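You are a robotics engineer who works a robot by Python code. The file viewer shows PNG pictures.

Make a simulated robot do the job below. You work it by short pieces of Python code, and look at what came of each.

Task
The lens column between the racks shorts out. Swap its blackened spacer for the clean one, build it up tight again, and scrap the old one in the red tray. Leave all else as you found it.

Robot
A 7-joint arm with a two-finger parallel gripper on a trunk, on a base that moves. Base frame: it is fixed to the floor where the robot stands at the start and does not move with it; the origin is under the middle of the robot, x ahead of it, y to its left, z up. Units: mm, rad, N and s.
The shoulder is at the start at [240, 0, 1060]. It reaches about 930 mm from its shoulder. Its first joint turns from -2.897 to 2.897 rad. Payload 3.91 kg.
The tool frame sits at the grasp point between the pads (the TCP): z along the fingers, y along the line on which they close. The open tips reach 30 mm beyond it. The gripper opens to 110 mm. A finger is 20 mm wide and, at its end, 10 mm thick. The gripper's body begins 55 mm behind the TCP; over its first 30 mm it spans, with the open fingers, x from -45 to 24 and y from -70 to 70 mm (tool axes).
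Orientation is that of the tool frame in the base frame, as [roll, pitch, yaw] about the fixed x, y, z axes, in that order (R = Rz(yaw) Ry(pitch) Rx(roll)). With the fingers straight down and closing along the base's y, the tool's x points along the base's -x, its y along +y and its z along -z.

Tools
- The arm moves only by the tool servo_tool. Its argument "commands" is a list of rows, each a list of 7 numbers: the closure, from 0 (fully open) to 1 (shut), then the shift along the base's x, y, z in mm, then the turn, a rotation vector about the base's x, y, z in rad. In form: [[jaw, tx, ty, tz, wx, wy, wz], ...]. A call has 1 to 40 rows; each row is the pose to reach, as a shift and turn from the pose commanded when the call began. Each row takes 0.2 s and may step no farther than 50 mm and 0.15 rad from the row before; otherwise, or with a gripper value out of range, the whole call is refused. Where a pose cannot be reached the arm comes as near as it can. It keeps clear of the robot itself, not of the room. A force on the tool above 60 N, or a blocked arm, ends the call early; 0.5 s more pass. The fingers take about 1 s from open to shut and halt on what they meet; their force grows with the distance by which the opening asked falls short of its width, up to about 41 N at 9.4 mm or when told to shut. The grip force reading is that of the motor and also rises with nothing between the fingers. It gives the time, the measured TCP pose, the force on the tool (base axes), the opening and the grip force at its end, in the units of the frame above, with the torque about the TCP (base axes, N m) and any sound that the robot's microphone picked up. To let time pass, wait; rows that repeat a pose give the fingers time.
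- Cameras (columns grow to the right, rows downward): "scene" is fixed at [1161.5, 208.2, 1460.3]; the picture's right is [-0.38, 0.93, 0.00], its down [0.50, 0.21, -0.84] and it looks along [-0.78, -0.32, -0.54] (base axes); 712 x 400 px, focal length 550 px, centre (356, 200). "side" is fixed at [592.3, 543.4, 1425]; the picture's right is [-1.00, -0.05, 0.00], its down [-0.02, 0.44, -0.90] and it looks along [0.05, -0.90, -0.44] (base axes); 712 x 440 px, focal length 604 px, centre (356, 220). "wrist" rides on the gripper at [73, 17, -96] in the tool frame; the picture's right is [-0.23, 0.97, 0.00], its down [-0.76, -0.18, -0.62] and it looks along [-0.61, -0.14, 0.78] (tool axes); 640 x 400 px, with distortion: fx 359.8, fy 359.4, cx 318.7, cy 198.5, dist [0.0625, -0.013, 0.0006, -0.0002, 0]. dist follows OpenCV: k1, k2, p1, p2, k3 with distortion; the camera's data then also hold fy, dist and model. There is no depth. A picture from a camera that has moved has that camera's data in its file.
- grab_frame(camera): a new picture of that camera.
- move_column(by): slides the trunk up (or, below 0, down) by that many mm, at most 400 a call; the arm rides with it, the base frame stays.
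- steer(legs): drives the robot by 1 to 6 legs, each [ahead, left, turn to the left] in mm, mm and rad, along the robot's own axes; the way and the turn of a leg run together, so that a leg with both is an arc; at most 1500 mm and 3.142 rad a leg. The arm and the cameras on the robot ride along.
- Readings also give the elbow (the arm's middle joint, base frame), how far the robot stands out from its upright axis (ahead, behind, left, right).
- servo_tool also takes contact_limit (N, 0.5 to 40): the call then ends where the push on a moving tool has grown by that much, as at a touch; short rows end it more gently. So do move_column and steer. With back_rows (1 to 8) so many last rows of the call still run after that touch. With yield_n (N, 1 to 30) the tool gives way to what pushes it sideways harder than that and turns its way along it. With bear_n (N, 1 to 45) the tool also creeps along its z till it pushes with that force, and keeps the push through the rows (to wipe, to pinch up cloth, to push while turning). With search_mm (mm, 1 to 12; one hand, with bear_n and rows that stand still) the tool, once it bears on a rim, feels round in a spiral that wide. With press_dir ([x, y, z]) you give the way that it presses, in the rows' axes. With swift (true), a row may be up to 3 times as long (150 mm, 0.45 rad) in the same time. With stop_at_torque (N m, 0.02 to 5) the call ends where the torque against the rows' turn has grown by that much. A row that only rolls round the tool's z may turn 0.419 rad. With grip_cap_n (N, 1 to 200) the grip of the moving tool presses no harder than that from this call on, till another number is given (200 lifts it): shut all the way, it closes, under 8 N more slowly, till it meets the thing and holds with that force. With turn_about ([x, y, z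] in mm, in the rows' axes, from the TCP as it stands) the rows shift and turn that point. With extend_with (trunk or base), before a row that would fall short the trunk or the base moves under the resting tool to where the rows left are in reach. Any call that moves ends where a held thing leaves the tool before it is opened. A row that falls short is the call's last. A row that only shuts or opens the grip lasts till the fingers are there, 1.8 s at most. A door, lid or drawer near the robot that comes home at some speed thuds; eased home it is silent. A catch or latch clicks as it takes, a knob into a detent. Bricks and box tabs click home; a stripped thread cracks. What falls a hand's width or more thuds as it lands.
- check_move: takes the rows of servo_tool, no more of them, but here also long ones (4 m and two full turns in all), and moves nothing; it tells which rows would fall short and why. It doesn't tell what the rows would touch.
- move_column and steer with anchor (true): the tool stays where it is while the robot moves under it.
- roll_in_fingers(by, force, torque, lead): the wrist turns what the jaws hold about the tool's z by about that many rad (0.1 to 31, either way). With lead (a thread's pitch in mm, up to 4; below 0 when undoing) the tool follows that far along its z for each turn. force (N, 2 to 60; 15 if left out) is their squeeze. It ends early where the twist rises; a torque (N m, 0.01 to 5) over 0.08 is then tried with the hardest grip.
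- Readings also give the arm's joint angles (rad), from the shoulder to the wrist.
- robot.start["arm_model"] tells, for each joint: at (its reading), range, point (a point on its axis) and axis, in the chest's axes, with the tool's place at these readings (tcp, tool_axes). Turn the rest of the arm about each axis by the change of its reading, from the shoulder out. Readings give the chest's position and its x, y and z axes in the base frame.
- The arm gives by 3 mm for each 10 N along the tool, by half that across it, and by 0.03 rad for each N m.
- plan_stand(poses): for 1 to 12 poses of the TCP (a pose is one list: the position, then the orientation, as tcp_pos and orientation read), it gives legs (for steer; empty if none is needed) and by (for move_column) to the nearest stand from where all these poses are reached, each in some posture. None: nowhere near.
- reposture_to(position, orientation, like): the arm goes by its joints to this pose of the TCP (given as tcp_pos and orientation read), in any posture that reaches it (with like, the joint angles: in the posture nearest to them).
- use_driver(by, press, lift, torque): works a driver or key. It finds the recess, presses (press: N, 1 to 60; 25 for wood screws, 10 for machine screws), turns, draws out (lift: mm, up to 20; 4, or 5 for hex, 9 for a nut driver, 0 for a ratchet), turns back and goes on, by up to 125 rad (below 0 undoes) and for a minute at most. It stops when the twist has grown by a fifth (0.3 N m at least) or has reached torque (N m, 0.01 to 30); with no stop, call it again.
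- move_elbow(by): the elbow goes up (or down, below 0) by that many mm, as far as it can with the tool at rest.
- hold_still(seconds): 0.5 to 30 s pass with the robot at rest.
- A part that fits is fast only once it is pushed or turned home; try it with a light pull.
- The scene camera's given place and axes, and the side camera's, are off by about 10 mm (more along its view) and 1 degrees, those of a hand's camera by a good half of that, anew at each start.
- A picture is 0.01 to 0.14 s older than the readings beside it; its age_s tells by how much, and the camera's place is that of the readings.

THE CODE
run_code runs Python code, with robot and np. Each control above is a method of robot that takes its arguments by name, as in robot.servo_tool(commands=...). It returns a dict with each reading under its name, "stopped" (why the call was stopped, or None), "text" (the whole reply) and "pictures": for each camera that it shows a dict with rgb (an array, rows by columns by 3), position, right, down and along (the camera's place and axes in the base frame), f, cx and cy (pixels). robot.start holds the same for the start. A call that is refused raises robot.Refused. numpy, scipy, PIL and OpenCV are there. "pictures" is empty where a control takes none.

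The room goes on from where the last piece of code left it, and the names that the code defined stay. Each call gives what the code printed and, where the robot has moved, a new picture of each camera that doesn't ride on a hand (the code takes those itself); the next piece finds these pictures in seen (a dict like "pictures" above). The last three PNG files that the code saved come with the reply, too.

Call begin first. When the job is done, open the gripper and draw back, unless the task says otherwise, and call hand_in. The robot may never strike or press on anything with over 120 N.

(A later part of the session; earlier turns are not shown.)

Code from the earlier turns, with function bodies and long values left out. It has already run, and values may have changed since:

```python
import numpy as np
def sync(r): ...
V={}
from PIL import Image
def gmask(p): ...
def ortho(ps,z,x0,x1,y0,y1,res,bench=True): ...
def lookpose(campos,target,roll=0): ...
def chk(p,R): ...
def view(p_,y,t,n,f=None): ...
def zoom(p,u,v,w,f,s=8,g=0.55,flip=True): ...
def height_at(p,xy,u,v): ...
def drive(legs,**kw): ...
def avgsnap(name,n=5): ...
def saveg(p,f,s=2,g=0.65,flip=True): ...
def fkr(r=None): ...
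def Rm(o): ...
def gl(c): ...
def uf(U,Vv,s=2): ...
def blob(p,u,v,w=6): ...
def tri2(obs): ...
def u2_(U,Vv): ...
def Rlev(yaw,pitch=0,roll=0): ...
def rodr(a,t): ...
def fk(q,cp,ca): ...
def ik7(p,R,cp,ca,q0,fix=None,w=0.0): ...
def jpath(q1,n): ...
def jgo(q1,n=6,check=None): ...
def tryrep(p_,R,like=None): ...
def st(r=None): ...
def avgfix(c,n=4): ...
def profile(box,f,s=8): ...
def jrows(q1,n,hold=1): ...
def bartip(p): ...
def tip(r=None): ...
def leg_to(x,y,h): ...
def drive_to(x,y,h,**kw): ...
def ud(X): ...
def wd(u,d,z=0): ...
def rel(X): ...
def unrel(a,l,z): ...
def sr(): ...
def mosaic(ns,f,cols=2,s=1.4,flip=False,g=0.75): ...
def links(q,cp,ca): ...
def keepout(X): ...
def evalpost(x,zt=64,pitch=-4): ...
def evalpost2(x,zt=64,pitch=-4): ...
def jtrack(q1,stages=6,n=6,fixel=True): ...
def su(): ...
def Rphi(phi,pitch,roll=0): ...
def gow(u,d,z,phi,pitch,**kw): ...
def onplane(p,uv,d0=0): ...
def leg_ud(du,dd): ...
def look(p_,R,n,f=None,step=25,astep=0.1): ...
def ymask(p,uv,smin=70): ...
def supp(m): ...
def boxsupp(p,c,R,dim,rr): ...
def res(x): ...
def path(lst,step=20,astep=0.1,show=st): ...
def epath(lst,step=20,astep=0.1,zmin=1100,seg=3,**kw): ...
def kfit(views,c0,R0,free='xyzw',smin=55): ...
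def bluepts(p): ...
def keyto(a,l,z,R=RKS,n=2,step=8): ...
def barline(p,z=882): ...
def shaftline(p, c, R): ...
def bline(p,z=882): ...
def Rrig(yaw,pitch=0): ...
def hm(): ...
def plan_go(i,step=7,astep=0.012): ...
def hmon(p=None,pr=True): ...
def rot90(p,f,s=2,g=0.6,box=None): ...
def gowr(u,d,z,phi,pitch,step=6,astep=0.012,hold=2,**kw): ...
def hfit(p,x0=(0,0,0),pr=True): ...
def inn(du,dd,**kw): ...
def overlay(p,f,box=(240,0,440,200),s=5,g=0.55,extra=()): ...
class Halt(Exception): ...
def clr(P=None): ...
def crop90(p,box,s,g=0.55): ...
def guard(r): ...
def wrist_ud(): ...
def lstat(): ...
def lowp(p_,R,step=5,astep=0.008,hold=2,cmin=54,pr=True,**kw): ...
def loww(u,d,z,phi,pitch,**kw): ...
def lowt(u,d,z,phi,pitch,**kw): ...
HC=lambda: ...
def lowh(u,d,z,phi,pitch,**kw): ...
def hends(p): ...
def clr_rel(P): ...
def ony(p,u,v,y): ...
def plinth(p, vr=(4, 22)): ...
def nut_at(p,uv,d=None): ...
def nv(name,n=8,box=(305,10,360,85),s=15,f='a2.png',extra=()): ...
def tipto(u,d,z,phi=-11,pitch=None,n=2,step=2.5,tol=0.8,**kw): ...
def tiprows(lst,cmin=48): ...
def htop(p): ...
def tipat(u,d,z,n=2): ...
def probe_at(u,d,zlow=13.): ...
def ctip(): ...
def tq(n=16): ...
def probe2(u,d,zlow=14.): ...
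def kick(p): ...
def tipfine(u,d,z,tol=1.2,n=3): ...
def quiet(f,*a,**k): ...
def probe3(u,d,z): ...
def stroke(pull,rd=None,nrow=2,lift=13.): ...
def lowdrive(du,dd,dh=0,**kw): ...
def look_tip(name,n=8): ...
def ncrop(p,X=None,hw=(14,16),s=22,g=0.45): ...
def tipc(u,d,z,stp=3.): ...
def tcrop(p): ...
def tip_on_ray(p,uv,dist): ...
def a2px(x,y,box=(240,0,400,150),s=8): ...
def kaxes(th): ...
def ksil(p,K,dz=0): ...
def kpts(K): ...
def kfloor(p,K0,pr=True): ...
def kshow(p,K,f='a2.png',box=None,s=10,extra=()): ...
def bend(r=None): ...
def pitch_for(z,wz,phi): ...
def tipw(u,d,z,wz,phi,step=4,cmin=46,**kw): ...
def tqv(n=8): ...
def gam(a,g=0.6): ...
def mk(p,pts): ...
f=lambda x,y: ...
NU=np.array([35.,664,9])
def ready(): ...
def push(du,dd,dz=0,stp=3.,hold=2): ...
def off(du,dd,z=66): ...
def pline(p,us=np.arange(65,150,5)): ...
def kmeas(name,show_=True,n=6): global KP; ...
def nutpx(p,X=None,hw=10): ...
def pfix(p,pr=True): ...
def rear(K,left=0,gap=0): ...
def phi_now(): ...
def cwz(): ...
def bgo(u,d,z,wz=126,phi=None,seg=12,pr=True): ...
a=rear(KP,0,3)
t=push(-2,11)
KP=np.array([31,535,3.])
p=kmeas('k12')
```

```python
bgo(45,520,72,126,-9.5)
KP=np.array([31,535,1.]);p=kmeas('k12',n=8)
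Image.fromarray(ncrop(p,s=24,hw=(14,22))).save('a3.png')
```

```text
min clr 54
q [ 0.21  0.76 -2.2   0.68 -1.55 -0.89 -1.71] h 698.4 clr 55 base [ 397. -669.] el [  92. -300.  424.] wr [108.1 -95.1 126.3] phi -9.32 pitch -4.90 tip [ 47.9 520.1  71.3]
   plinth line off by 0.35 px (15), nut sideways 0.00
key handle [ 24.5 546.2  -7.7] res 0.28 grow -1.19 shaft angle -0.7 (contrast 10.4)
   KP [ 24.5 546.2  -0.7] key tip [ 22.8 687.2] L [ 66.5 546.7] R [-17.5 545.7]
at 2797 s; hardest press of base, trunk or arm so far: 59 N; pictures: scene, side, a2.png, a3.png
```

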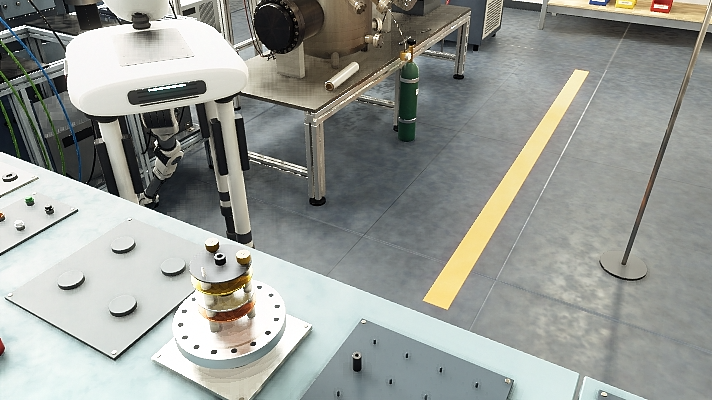

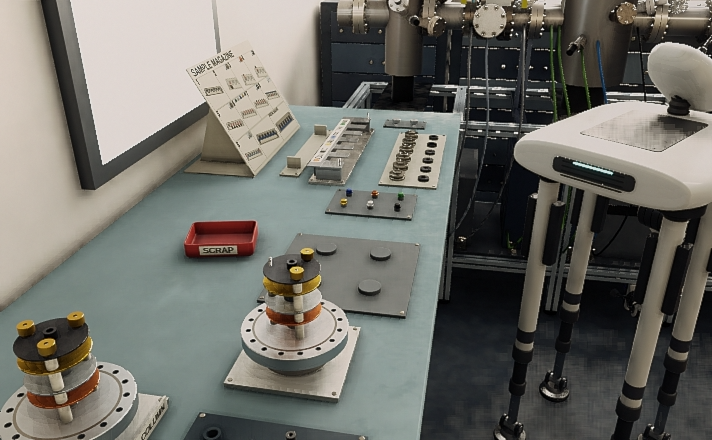

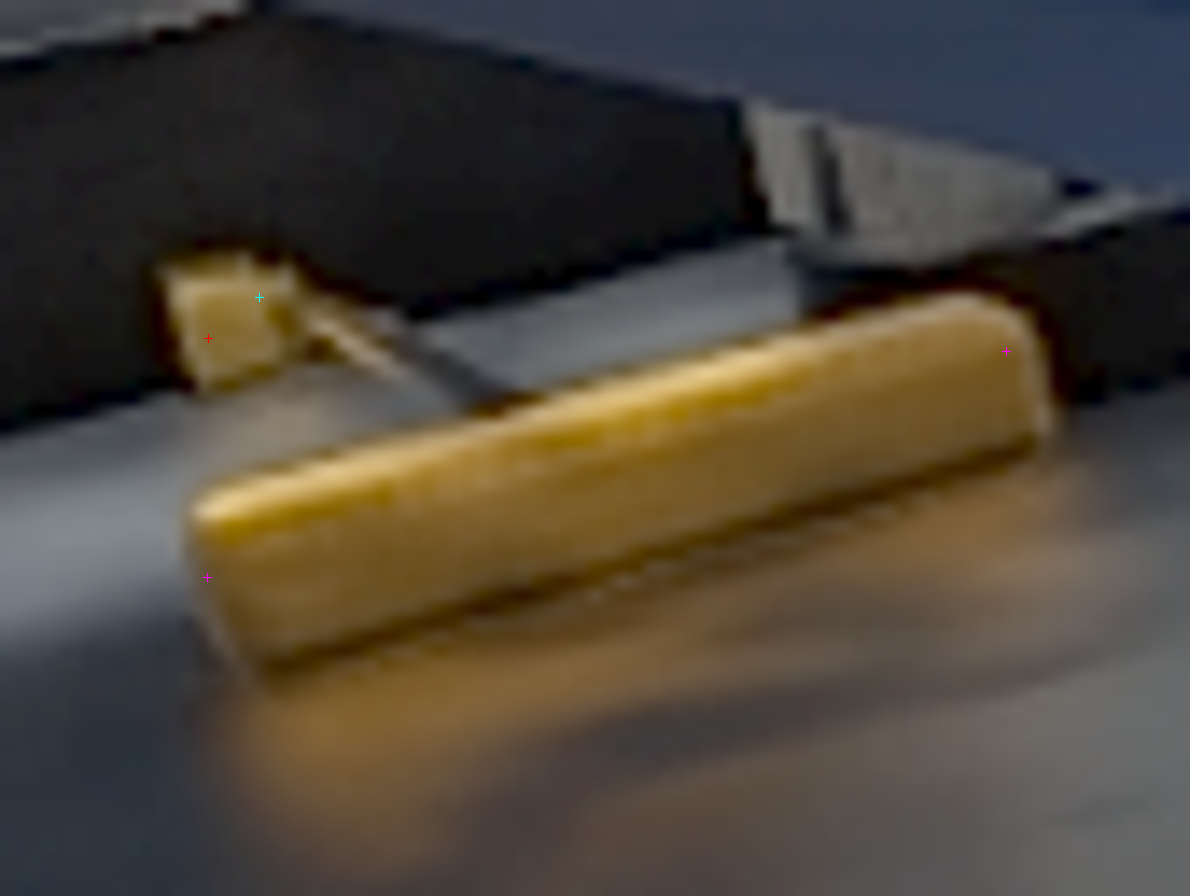

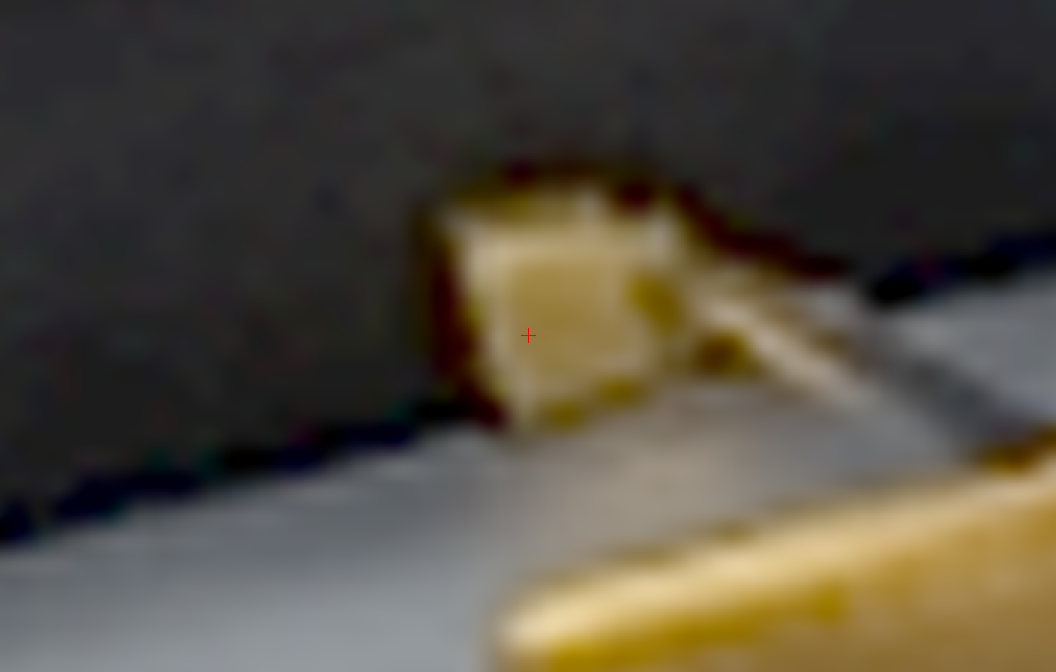

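```python
bgo(-16,517,35,126,-14.5)
quiet(tipc,-16.5,518,9,6);t=ud(tip());print(t,tqv(4))
t=push(-16.5-t[0],528-t[1],9-t[2]);print(tqv(4))
t=push(0.5,4);print(tqv(4));lstat()
p=avgsnap('k13b',5);overlay(p,'a1.png',box=(315,0,375,90),s=10)
off(0.5,-5,72);bgo(48,520,72,126,-9.5)
KP=np.array([28,540,5.]);p=kmeas('k13',n=8)
Image.fromarray(ncrop(p,s=24,hw=(14,22))).save('a3.png')
```

```text
min clr 53
q [ 0.17  0.75 -2.13  0.61 -1.49 -0.82 -1.72] h 698.4 clr 53 base [ 397. -669.] el [ 103. -296.  421.] wr [100.2 -85.4 126.3] phi -14.60 pitch -8.19 tip [-15.3 517.6  35.8]
[-16.18624479 517.3685378   10.79815966] [ 0.267 -0.002  0.345]
bar end [-15.9 528.3   6.1] clr 51
[ 0.244 -0.008  0.255]
bar end [-15.9 531.2   5.7] clr 50
[ 0.232 -0.028 -2.356]
q [ 0.    0.73 -2.1   0.4  -1.48 -0.77 -1.57] h 698.4 clr 50 base [ 397. -669.] el [ 137. -276.  419.] wr [ 97.3 -66.9 126.2] phi -14.49 pitch -11.02 tip [-15.9 531.3   5.7]
up at [-15.8 526.4  71.6] clr 53
min clr 53
q [ 0.21  0.76 -2.18  0.69 -1.55 -0.88 -1.74] h 698.4 clr 54 base [ 397. -669.] el [  94. -301.  423.] wr [112.4 -94.7 125.9] phi -9.78 pitch -4.78 tip [ 47.2 520.1  72.2]
   plinth line off by 0.50 px (15), nut sideways 0.00
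key handle [ 25.3 552.4 -10.7] res 0.25 grow -1.27 shaft angle -0.2 (contrast 17.2)
   KP [ 25.3 552.4  -0.2] key tip [ 24.9 693.4] L [ 67.3 552.5] R [-16.7 552.3]
at 2821 s; hardest press of base, trunk or arm so far: 59 N; pictures: scene, side, a1.png, a2.png, a3.png
```

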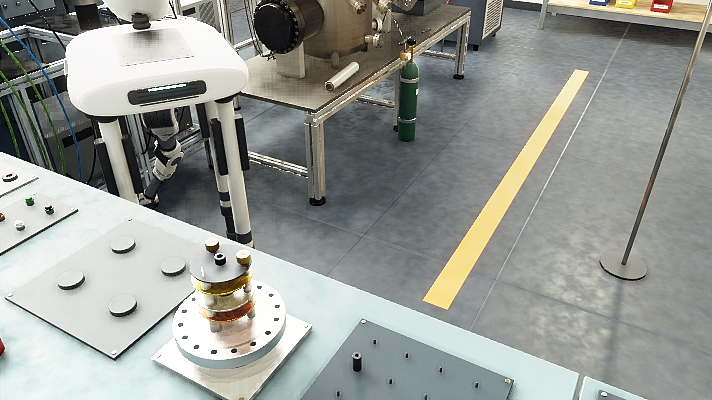

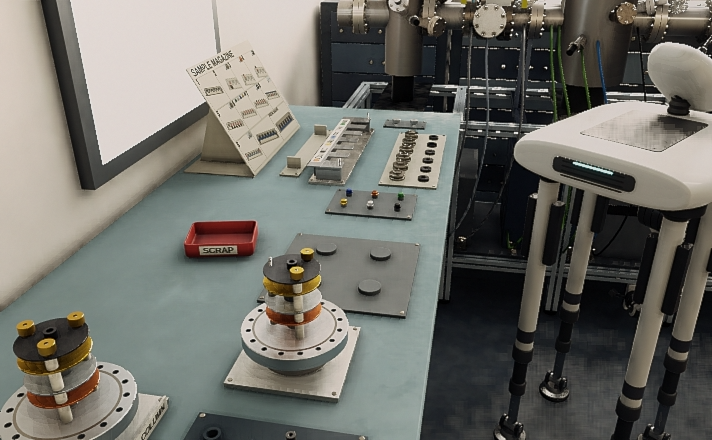

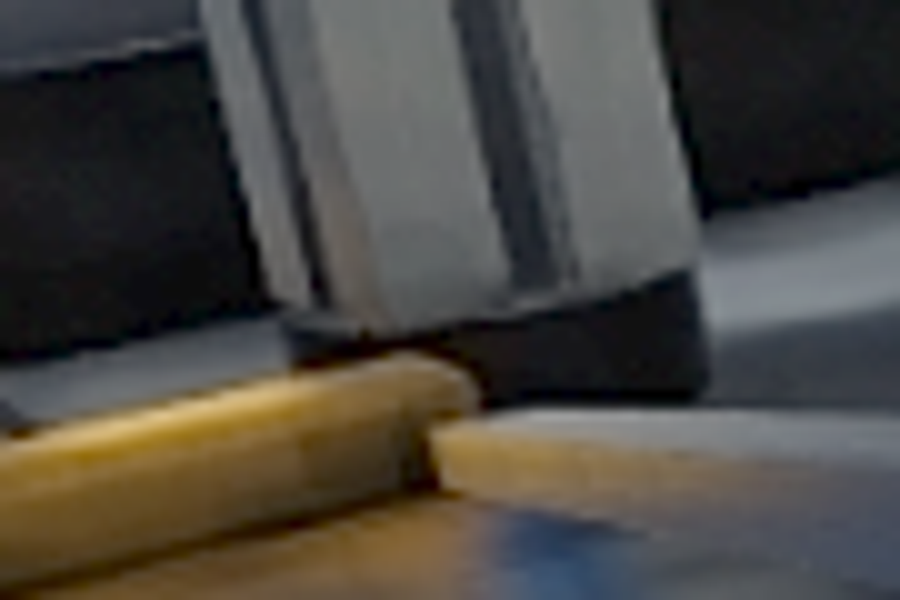

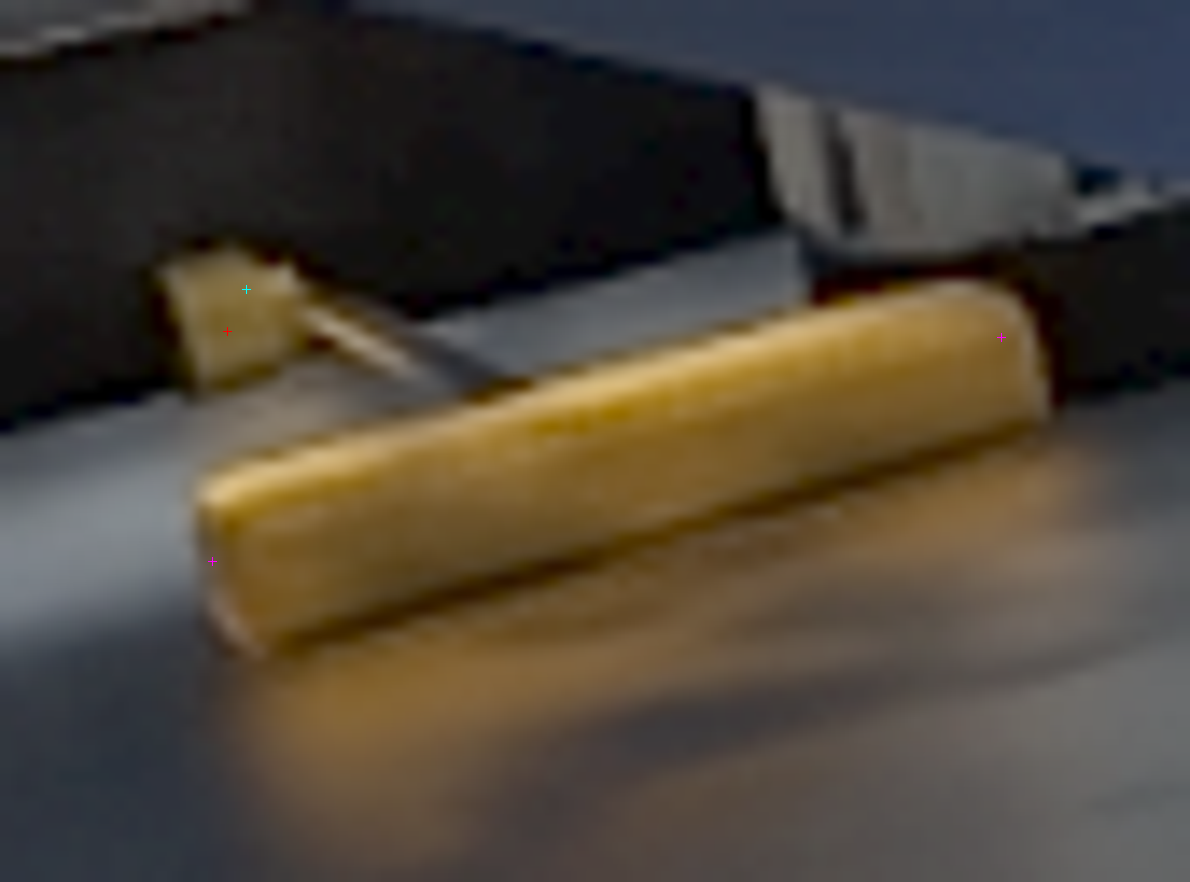

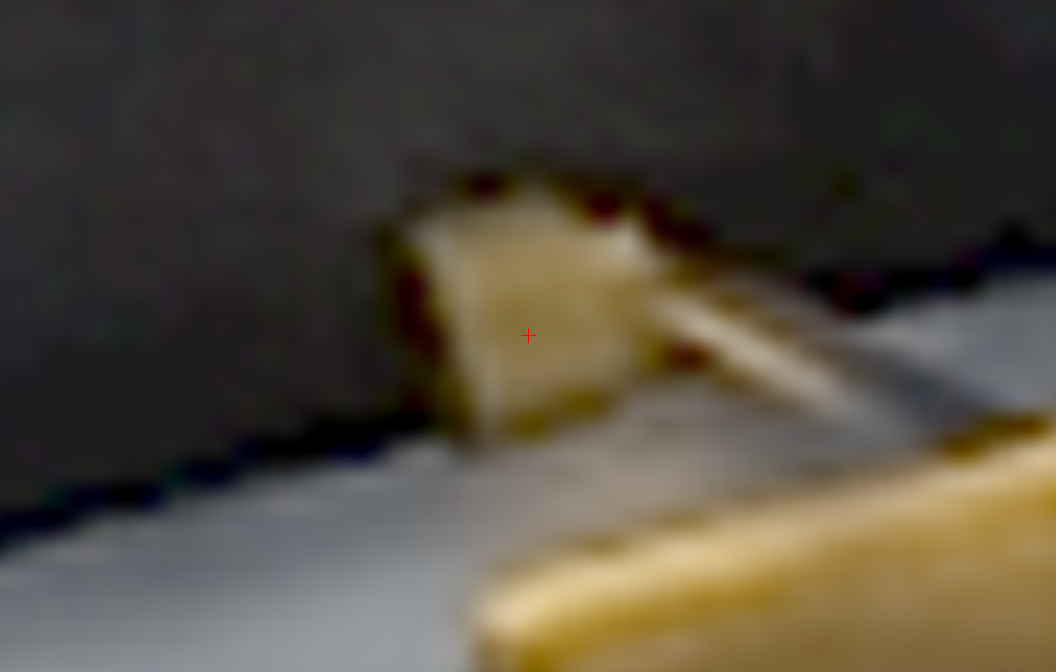

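```python
KP=np.array([26,544,0.])
if clr()>=49: lowdrive(10,22)
bgo(81,541,40,126,-11.5)
t=quiet(tipfine,81,541,9,1.5,2);print(t,tqv(4))
def pview(name,n=6,f='a2.png',box=(322,0,372,110),s=12):
    p=avgsnap(name,n);overlay(p,f,box,s=s,extra=[(wd(*NU),(255,0,0))]);return p
p=pview('k14')
```

```text
after drive clr 52
q [ 0.22  0.76 -2.19  0.68 -1.56 -0.89 -1.71] h 700.0 clr 53 base [ 403. -646.] el [ 103. -280.  425.] wr [113.9 -74.8 124.7] phi -9.78 pitch -4.78 tip [ 48.7 540.1  71. ]
min clr 46
q [ 0.18  0.72 -2.11  0.74 -1.47 -0.83 -1.87] h 700.0 clr 46 base [ 403. -646.] el [ 117. -280.  417.] wr [166.4 -69.3 126.2] phi -11.53 pitch -7.71 tip [ 83.2 539.8  40.8]
[ 82.31743546 541.17080568   7.73638488] [0.249 0.003 0.767]
at 2830 s; hardest press of base, trunk or arm so far: 59 N; pictures: scene, side, a2.png
```

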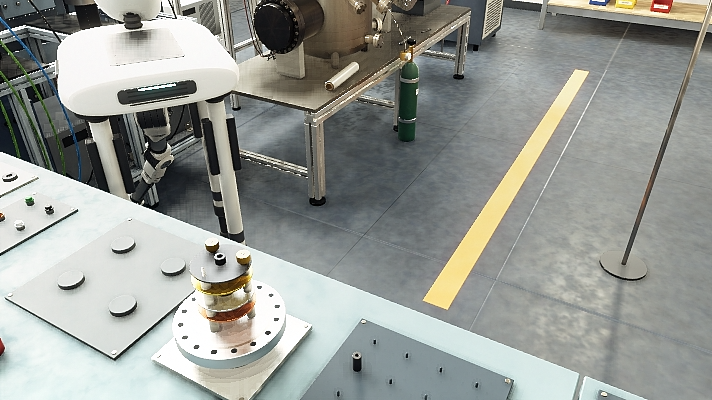

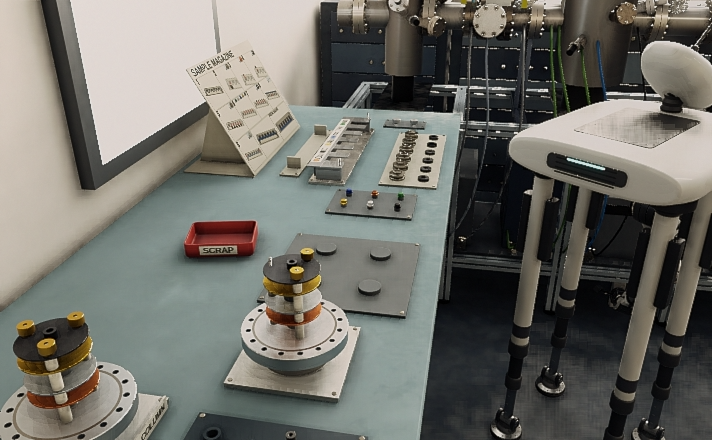

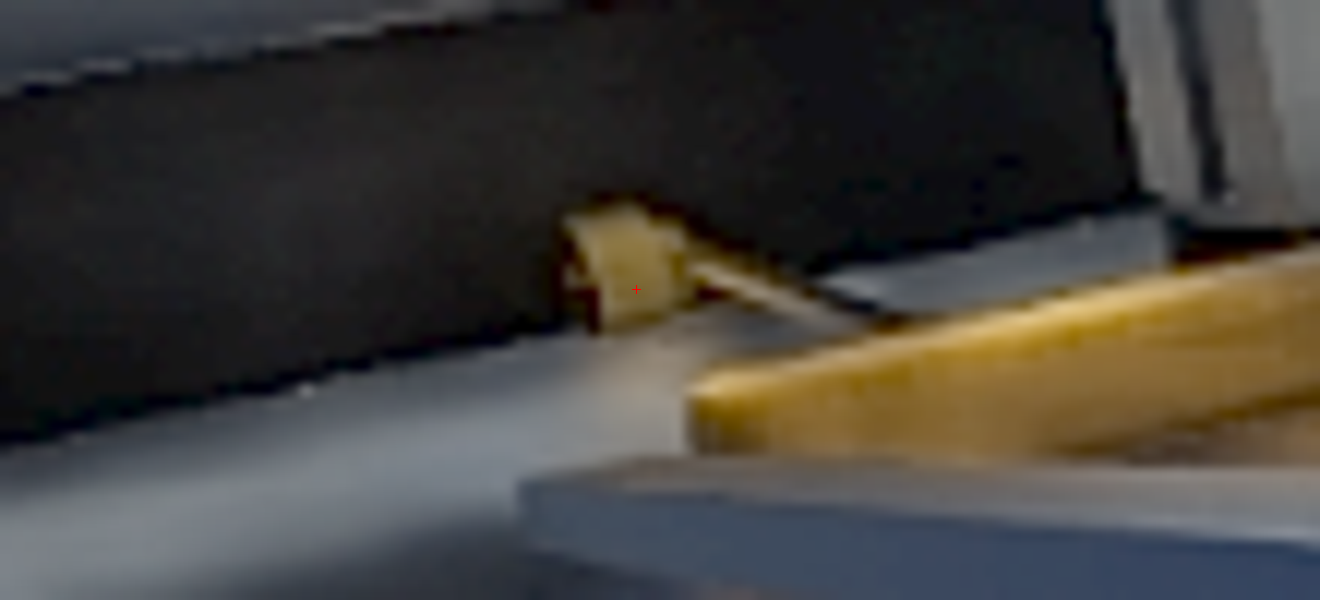

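```python
push(0,0,28,stp=7)
r=robot.move_elbow(by=20);sync(r);guard(r);lstat()
if clr()<49: bgo(55,525,45,127,-11)
if clr()>=49: lowdrive(38,22)
bgo(78,569,35,126,-13)
t=quiet(tipfine,78,569,8,1.5,2);print(t,tqv(4));lstat()
p=pview('k15',box=(322,10,372,120))
```

```text
bar end [ 80.3 540.1  35.7] clr 46
q [ 0.09  0.81 -2.31  0.74 -1.22 -0.92 -1.84] h 697.9 clr 61 base [ 403. -646.] el [ 116. -255.  432.] wr [164.8 -68.3 125.5] phi -11.60 pitch -8.10 tip [ 80.8 540.1  36.1]
after drive clr 60
q [ 0.1   0.8  -2.28  0.75 -1.26 -0.91 -1.85] h 696.9 clr 59 base [ 442. -624.] el [ 153. -236.  429.] wr [204.9 -45.5 125.1] phi -11.06 pitch -7.89 tip [126.6 564.   37.8]
min clr 54
q [ 0.12  0.78 -2.21  0.66 -1.34 -0.86 -1.78] h 696.0 clr 56 base [ 442. -624.] el [ 154. -240.  426.] wr [177.6 -36.5 127.6] phi -13.09 pitch -8.39 tip [ 78.1 569.1  35.1]
[ 77.83798132 568.41262629   5.79754929] [ 0.262 -0.005  0.205]
q [ 0.09  0.78 -2.21  0.63 -1.33 -0.8  -1.76] h 696.0 clr 56 base [ 442. -624.] el [ 160. -236.  425.] wr [175.8 -32.5 125.7] phi -12.96 pitch -10.96 tip [ 78.7 568.7   5.9]
at 2843 s; hardest press of base, trunk or arm so far: 59 N; pictures: scene, side, a2.png
```

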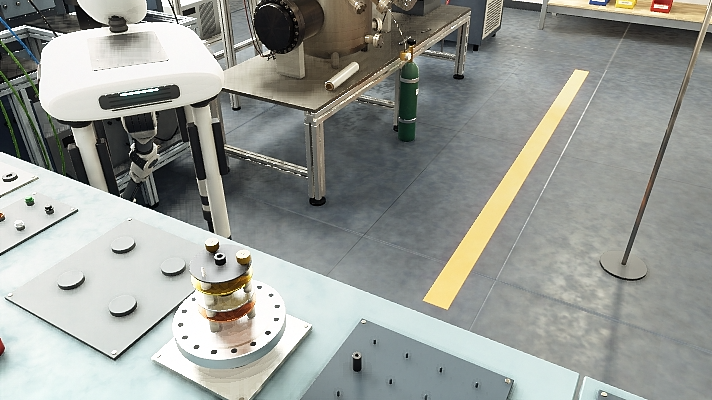

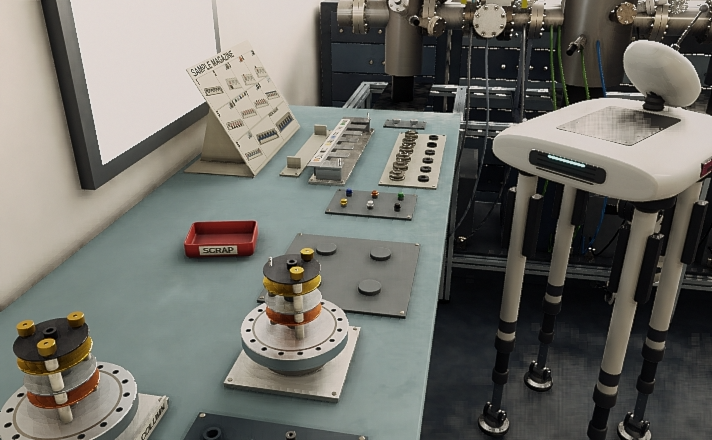

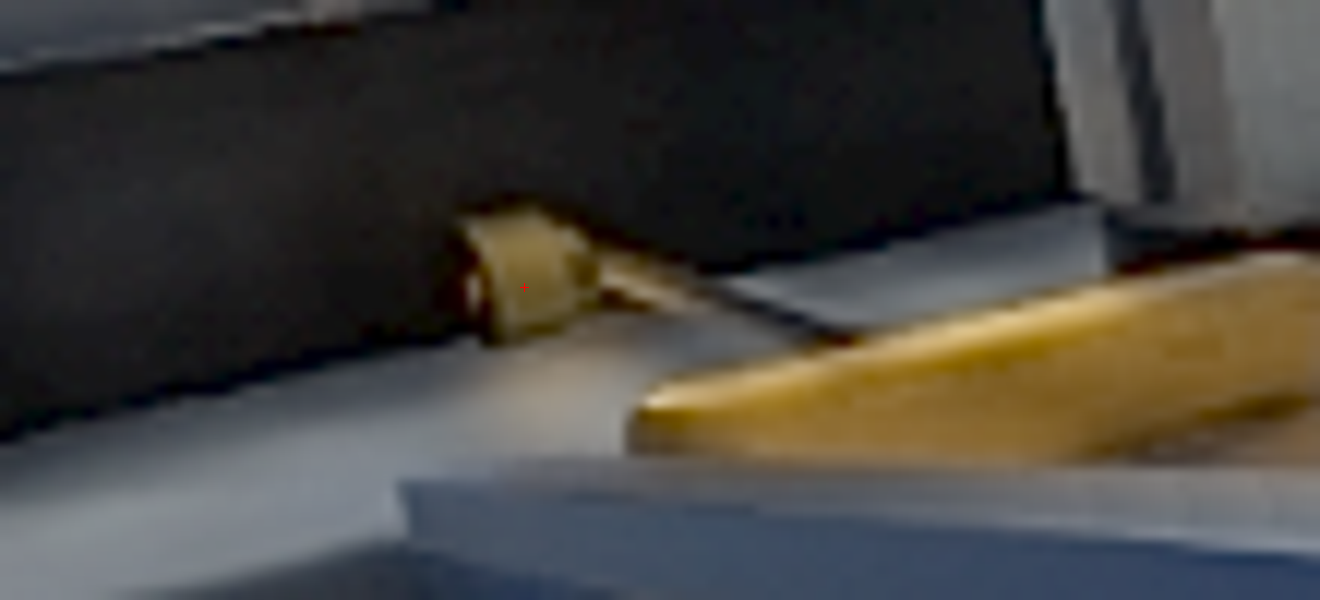

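```python
t=push(-5,0.5,1.5,stp=2.5);print(tqv(4))
t=push(-8,-12,stp=2.5);print(tqv(4))
p=pview('k16',box=(322,10,372,120))
Image.fromarray(np.hstack([ncrop(V['k15'],s=16,hw=(14,22)),ncrop(p,s=16,hw=(14,22))])).save('a3.png')
```

```text
bar end [ 71.9 569.5   8.6] clr 55
[0.253 0.    0.472]
bar end [ 64.2 557.2   8.5] clr 57
[0.271 0.062 0.256]
at 2850 s; hardest press of base, trunk or arm so far: 59 N; pictures: scene, side, a2.png, a3.png
```

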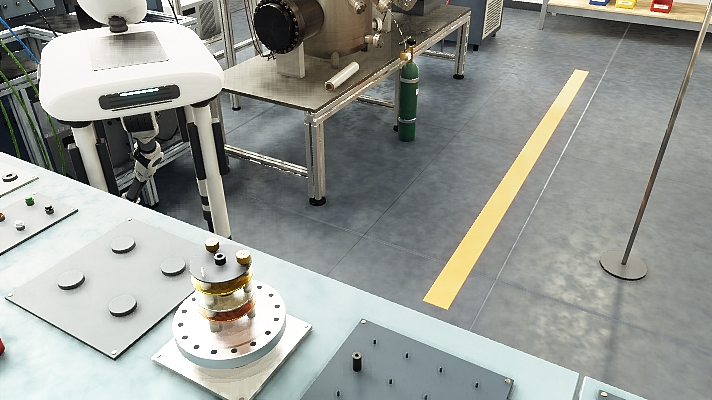

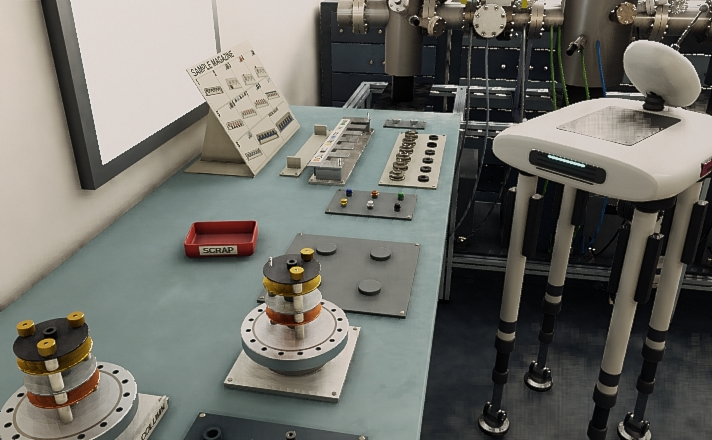

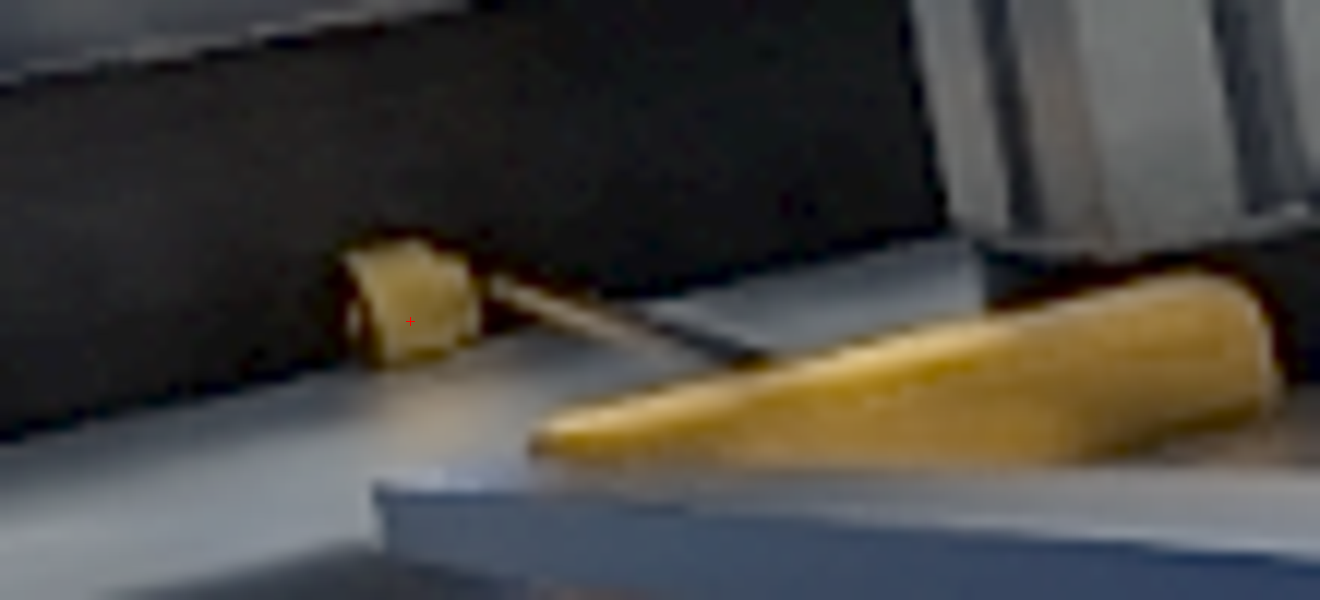

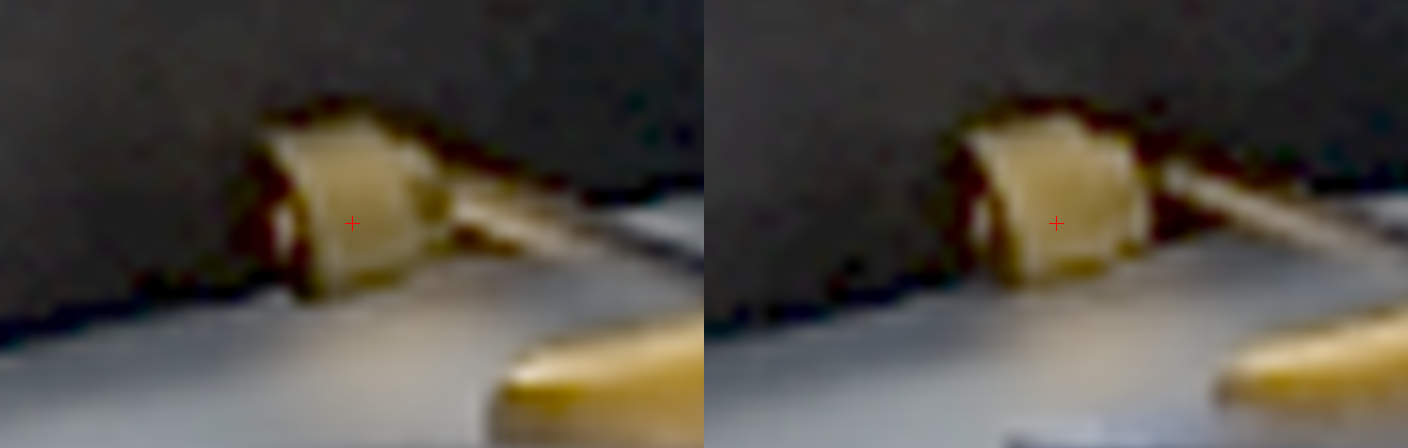

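```python
off(4,0,70);bgo(50,545,74,126,-11.5)
KP=np.array([20,541,1.]);p=kmeas('k17',n=8)
Image.fromarray(np.vstack([ncrop(V['k13'],X=(20,570,8),s=12,hw=(18,60)),ncrop(p,X=(20,570,8),s=12,hw=(18,60))])).save('a3.png')
```

```text
up at [ 69.2 557.7  70.2] clr 56
min clr 53
q [ 0.31  0.78 -2.24  0.75 -1.55 -0.9  -1.73] h 696.7 clr 55 base [ 442. -624.] el [ 120. -270.  426.] wr [132.5 -68.3 126. ] phi -11.32 pitch -4.57 tip [ 50.8 544.8  74.6]
   plinth line off by 1.24 px (16), nut sideways 0.00
key handle [ 20.5 559.9  -9.4] res 0.48 grow -3.59 shaft angle 0.4 (contrast 10.0)
   KP [ 20.5 559.9   0.4] key tip [ 21.4 700.9] L [ 62.5 559.6] R [-21.5 560.2]
at 2855 s; hardest press of base, trunk or arm so far: 59 N; pictures: scene, side, a2.png, a3.png
```

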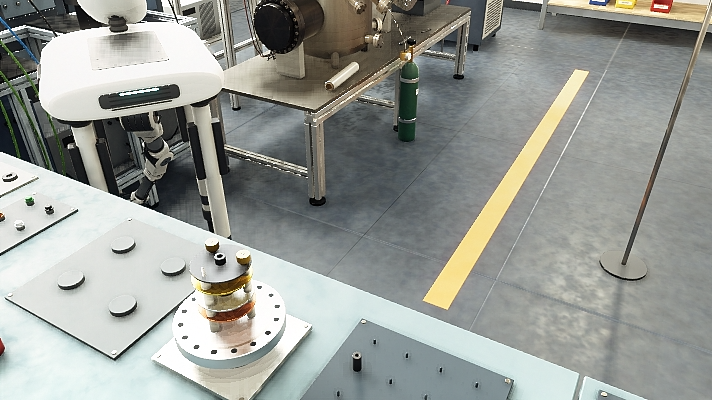

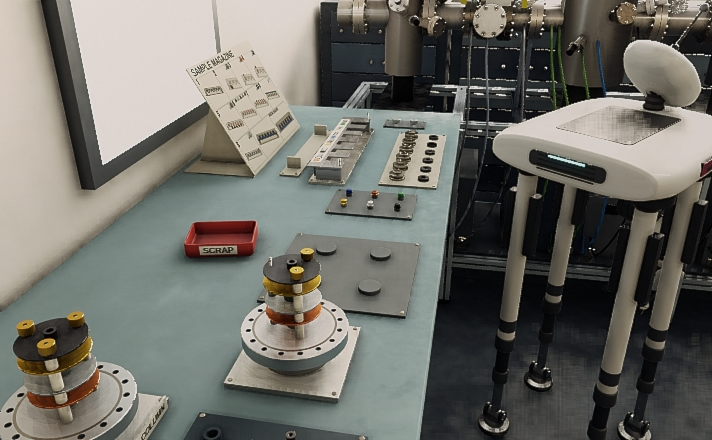

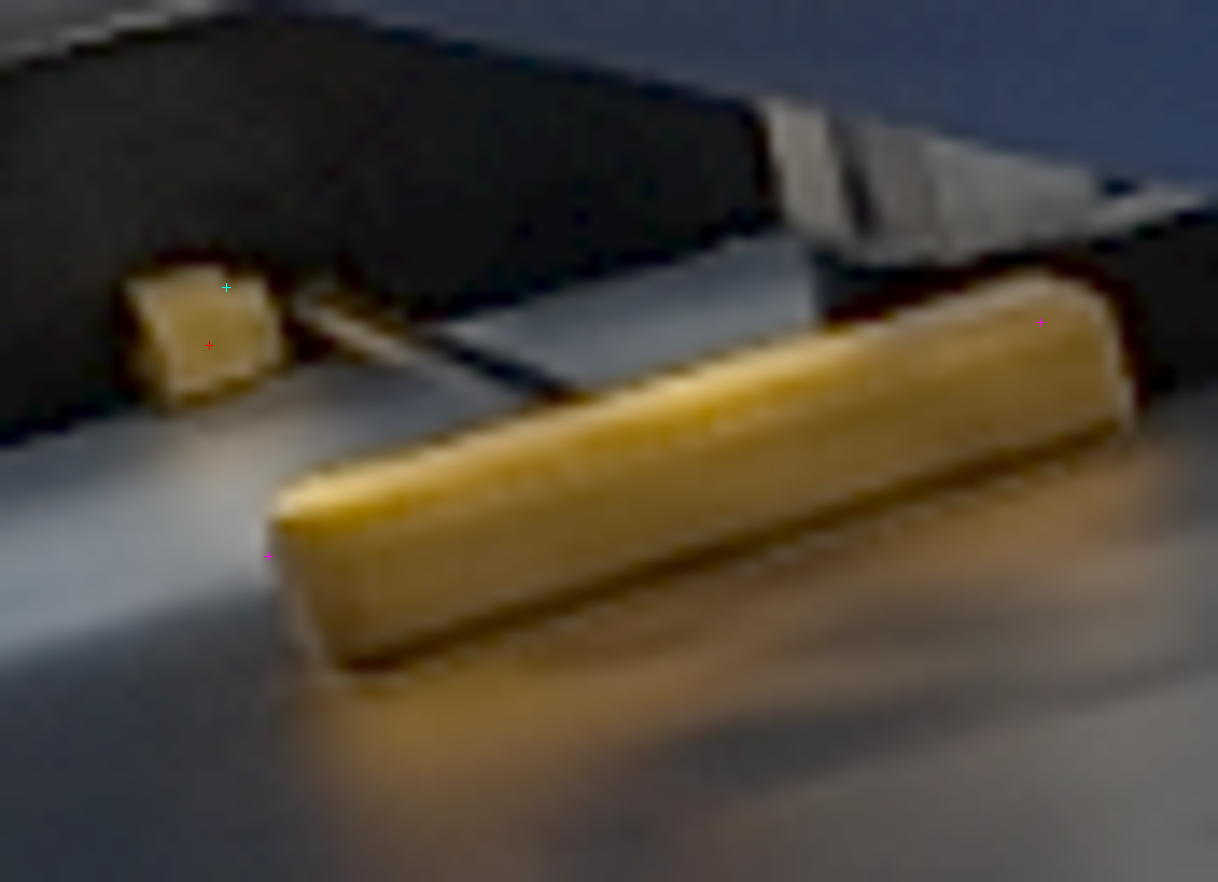

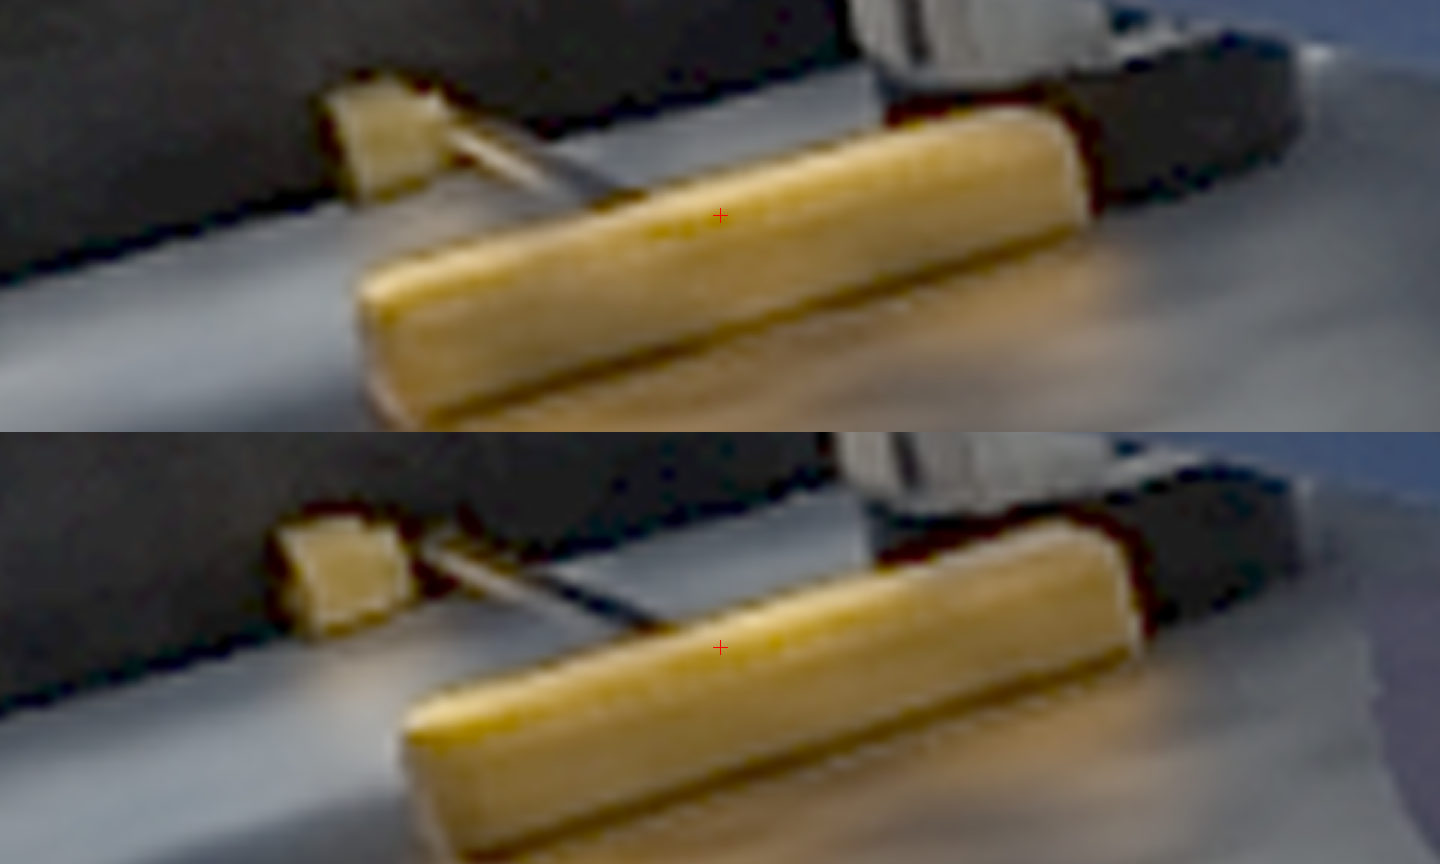

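```python
bgo(74,543,35,126,-12)
t=quiet(tipfine,74,543,8.5,1.5,2);print(t)
t=push(-17,-1,stp=3);print(tqv(3));p=pview('k18a',n=4,box=(322,10,372,120),f='a1.png')
t=push(-12,-1.5,stp=3);print(tqv(3));p=pview('k18',box=(322,0,372,110));lstat()
```

```text
min clr 51
q [ 0.3   0.76 -2.2   0.79 -1.5  -0.84 -1.82] h 696.7 clr 51 base [ 442. -624.] el [ 128. -271.  421.] wr [161.9 -65.5 125.3] phi -11.89 pitch -7.99 tip [ 74.9 542.7  37.1]
[ 74.16547872 544.05673108   8.50996954]
bar end [ 58.3 543.3   9.1] clr 54
[0.245 0.087 0.086]
bar end [ 47.  541.6   8.8] clr 55
[0.222 0.137 0.143]
q [ 0.28  0.78 -2.23  0.71 -1.52 -0.79 -1.7 ] h 696.7 clr 55 base [ 442. -624.] el [ 125. -265.  426.] wr [130.2 -62.4 125.7] phi -11.63 pitch -10.68 tip [ 47.  541.5   8.8]
at 2867 s; hardest press of base, trunk or arm so far: 59 N; pictures: scene, side, a1.png, a2.png
```

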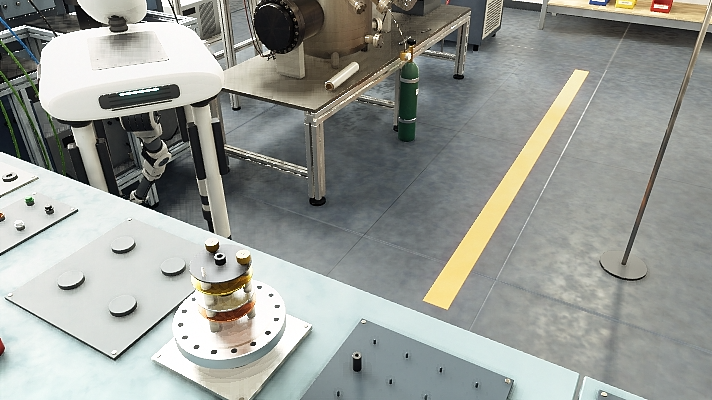

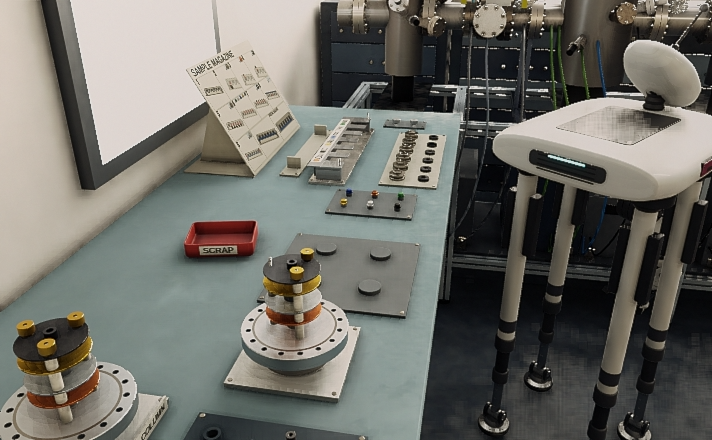

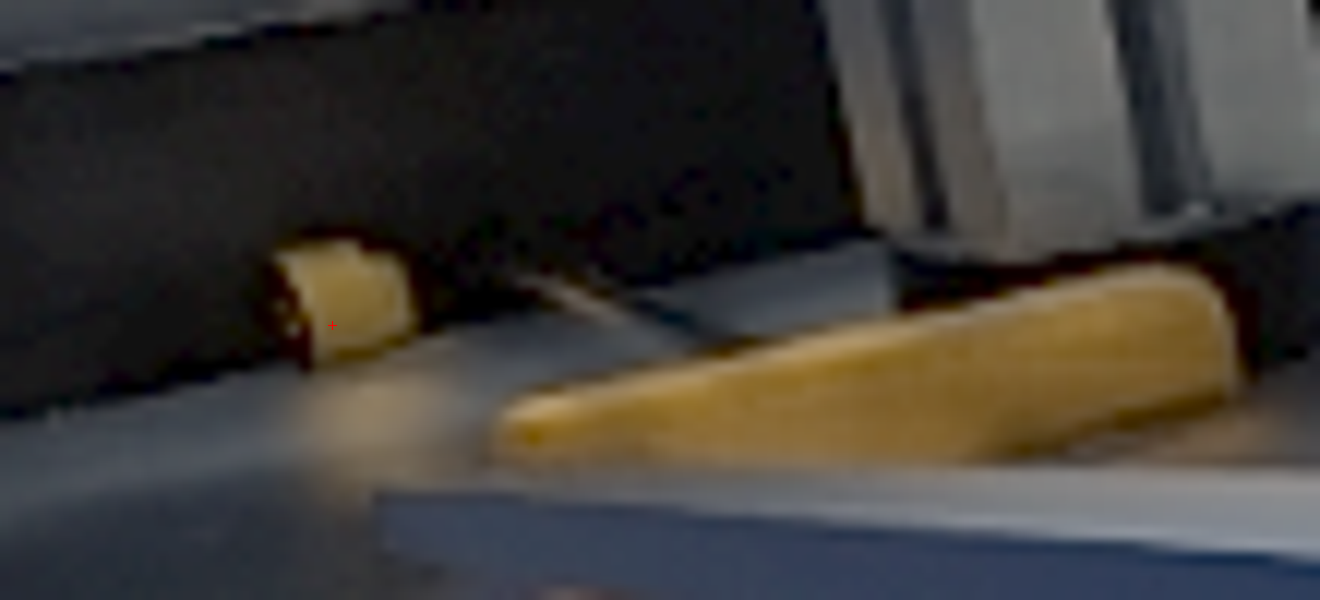

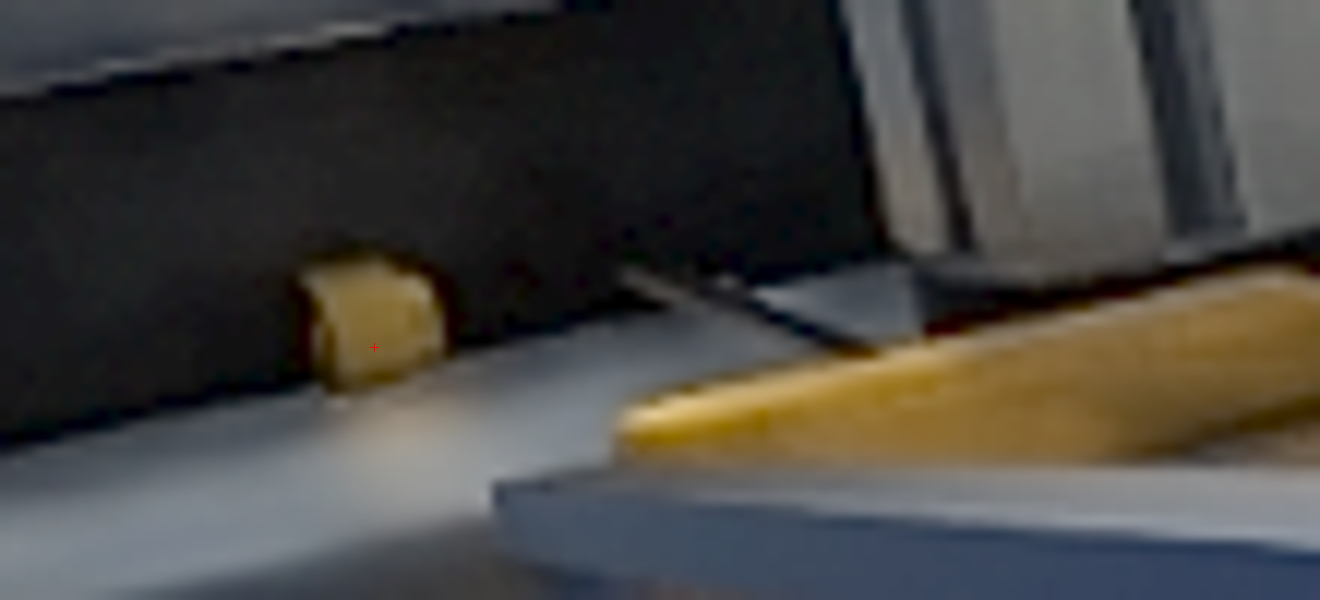

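```python
FK=np.array([-34.,578.])
def arcpt(th,face=-1.5,x=71.5):
    t=np.radians(th);n=np.array([np.cos(t),-np.sin(t)]);s=np.array([np.sin(t),np.cos(t)]);c=FK+x*n+(face-37.5)*s;ph=np.radians(phi_now());return c+7*np.array([np.cos(ph),-np.sin(ph)])
def lever(ths,**kw):
    c=ctip();e=ud(tip())-c;L_=[(*(arcpt(a,**kw)-c[:2]-e[:2]*0.5),0) for a in ths];L_+=[L_[-1]]*2;quiet(tiprows,L_,cmin=44);print('bar end',ud(tip()).round(1),'aim',arcpt(ths[-1],**kw).round(1),'clr %.0f'%clr(),tqv(3))
lever([1,3,5,7,9,11]);p=pview('k19',box=(322,0,372,110))
```

```text
bar end [ 38.4 528.2   8.5] aim [ 35.6 527.5] clr 53 [ 0.234  0.24  -0.171]
at 2870 s; hardest press of base, trunk or arm so far: 59 N; pictures: scene, side, a2.png
```

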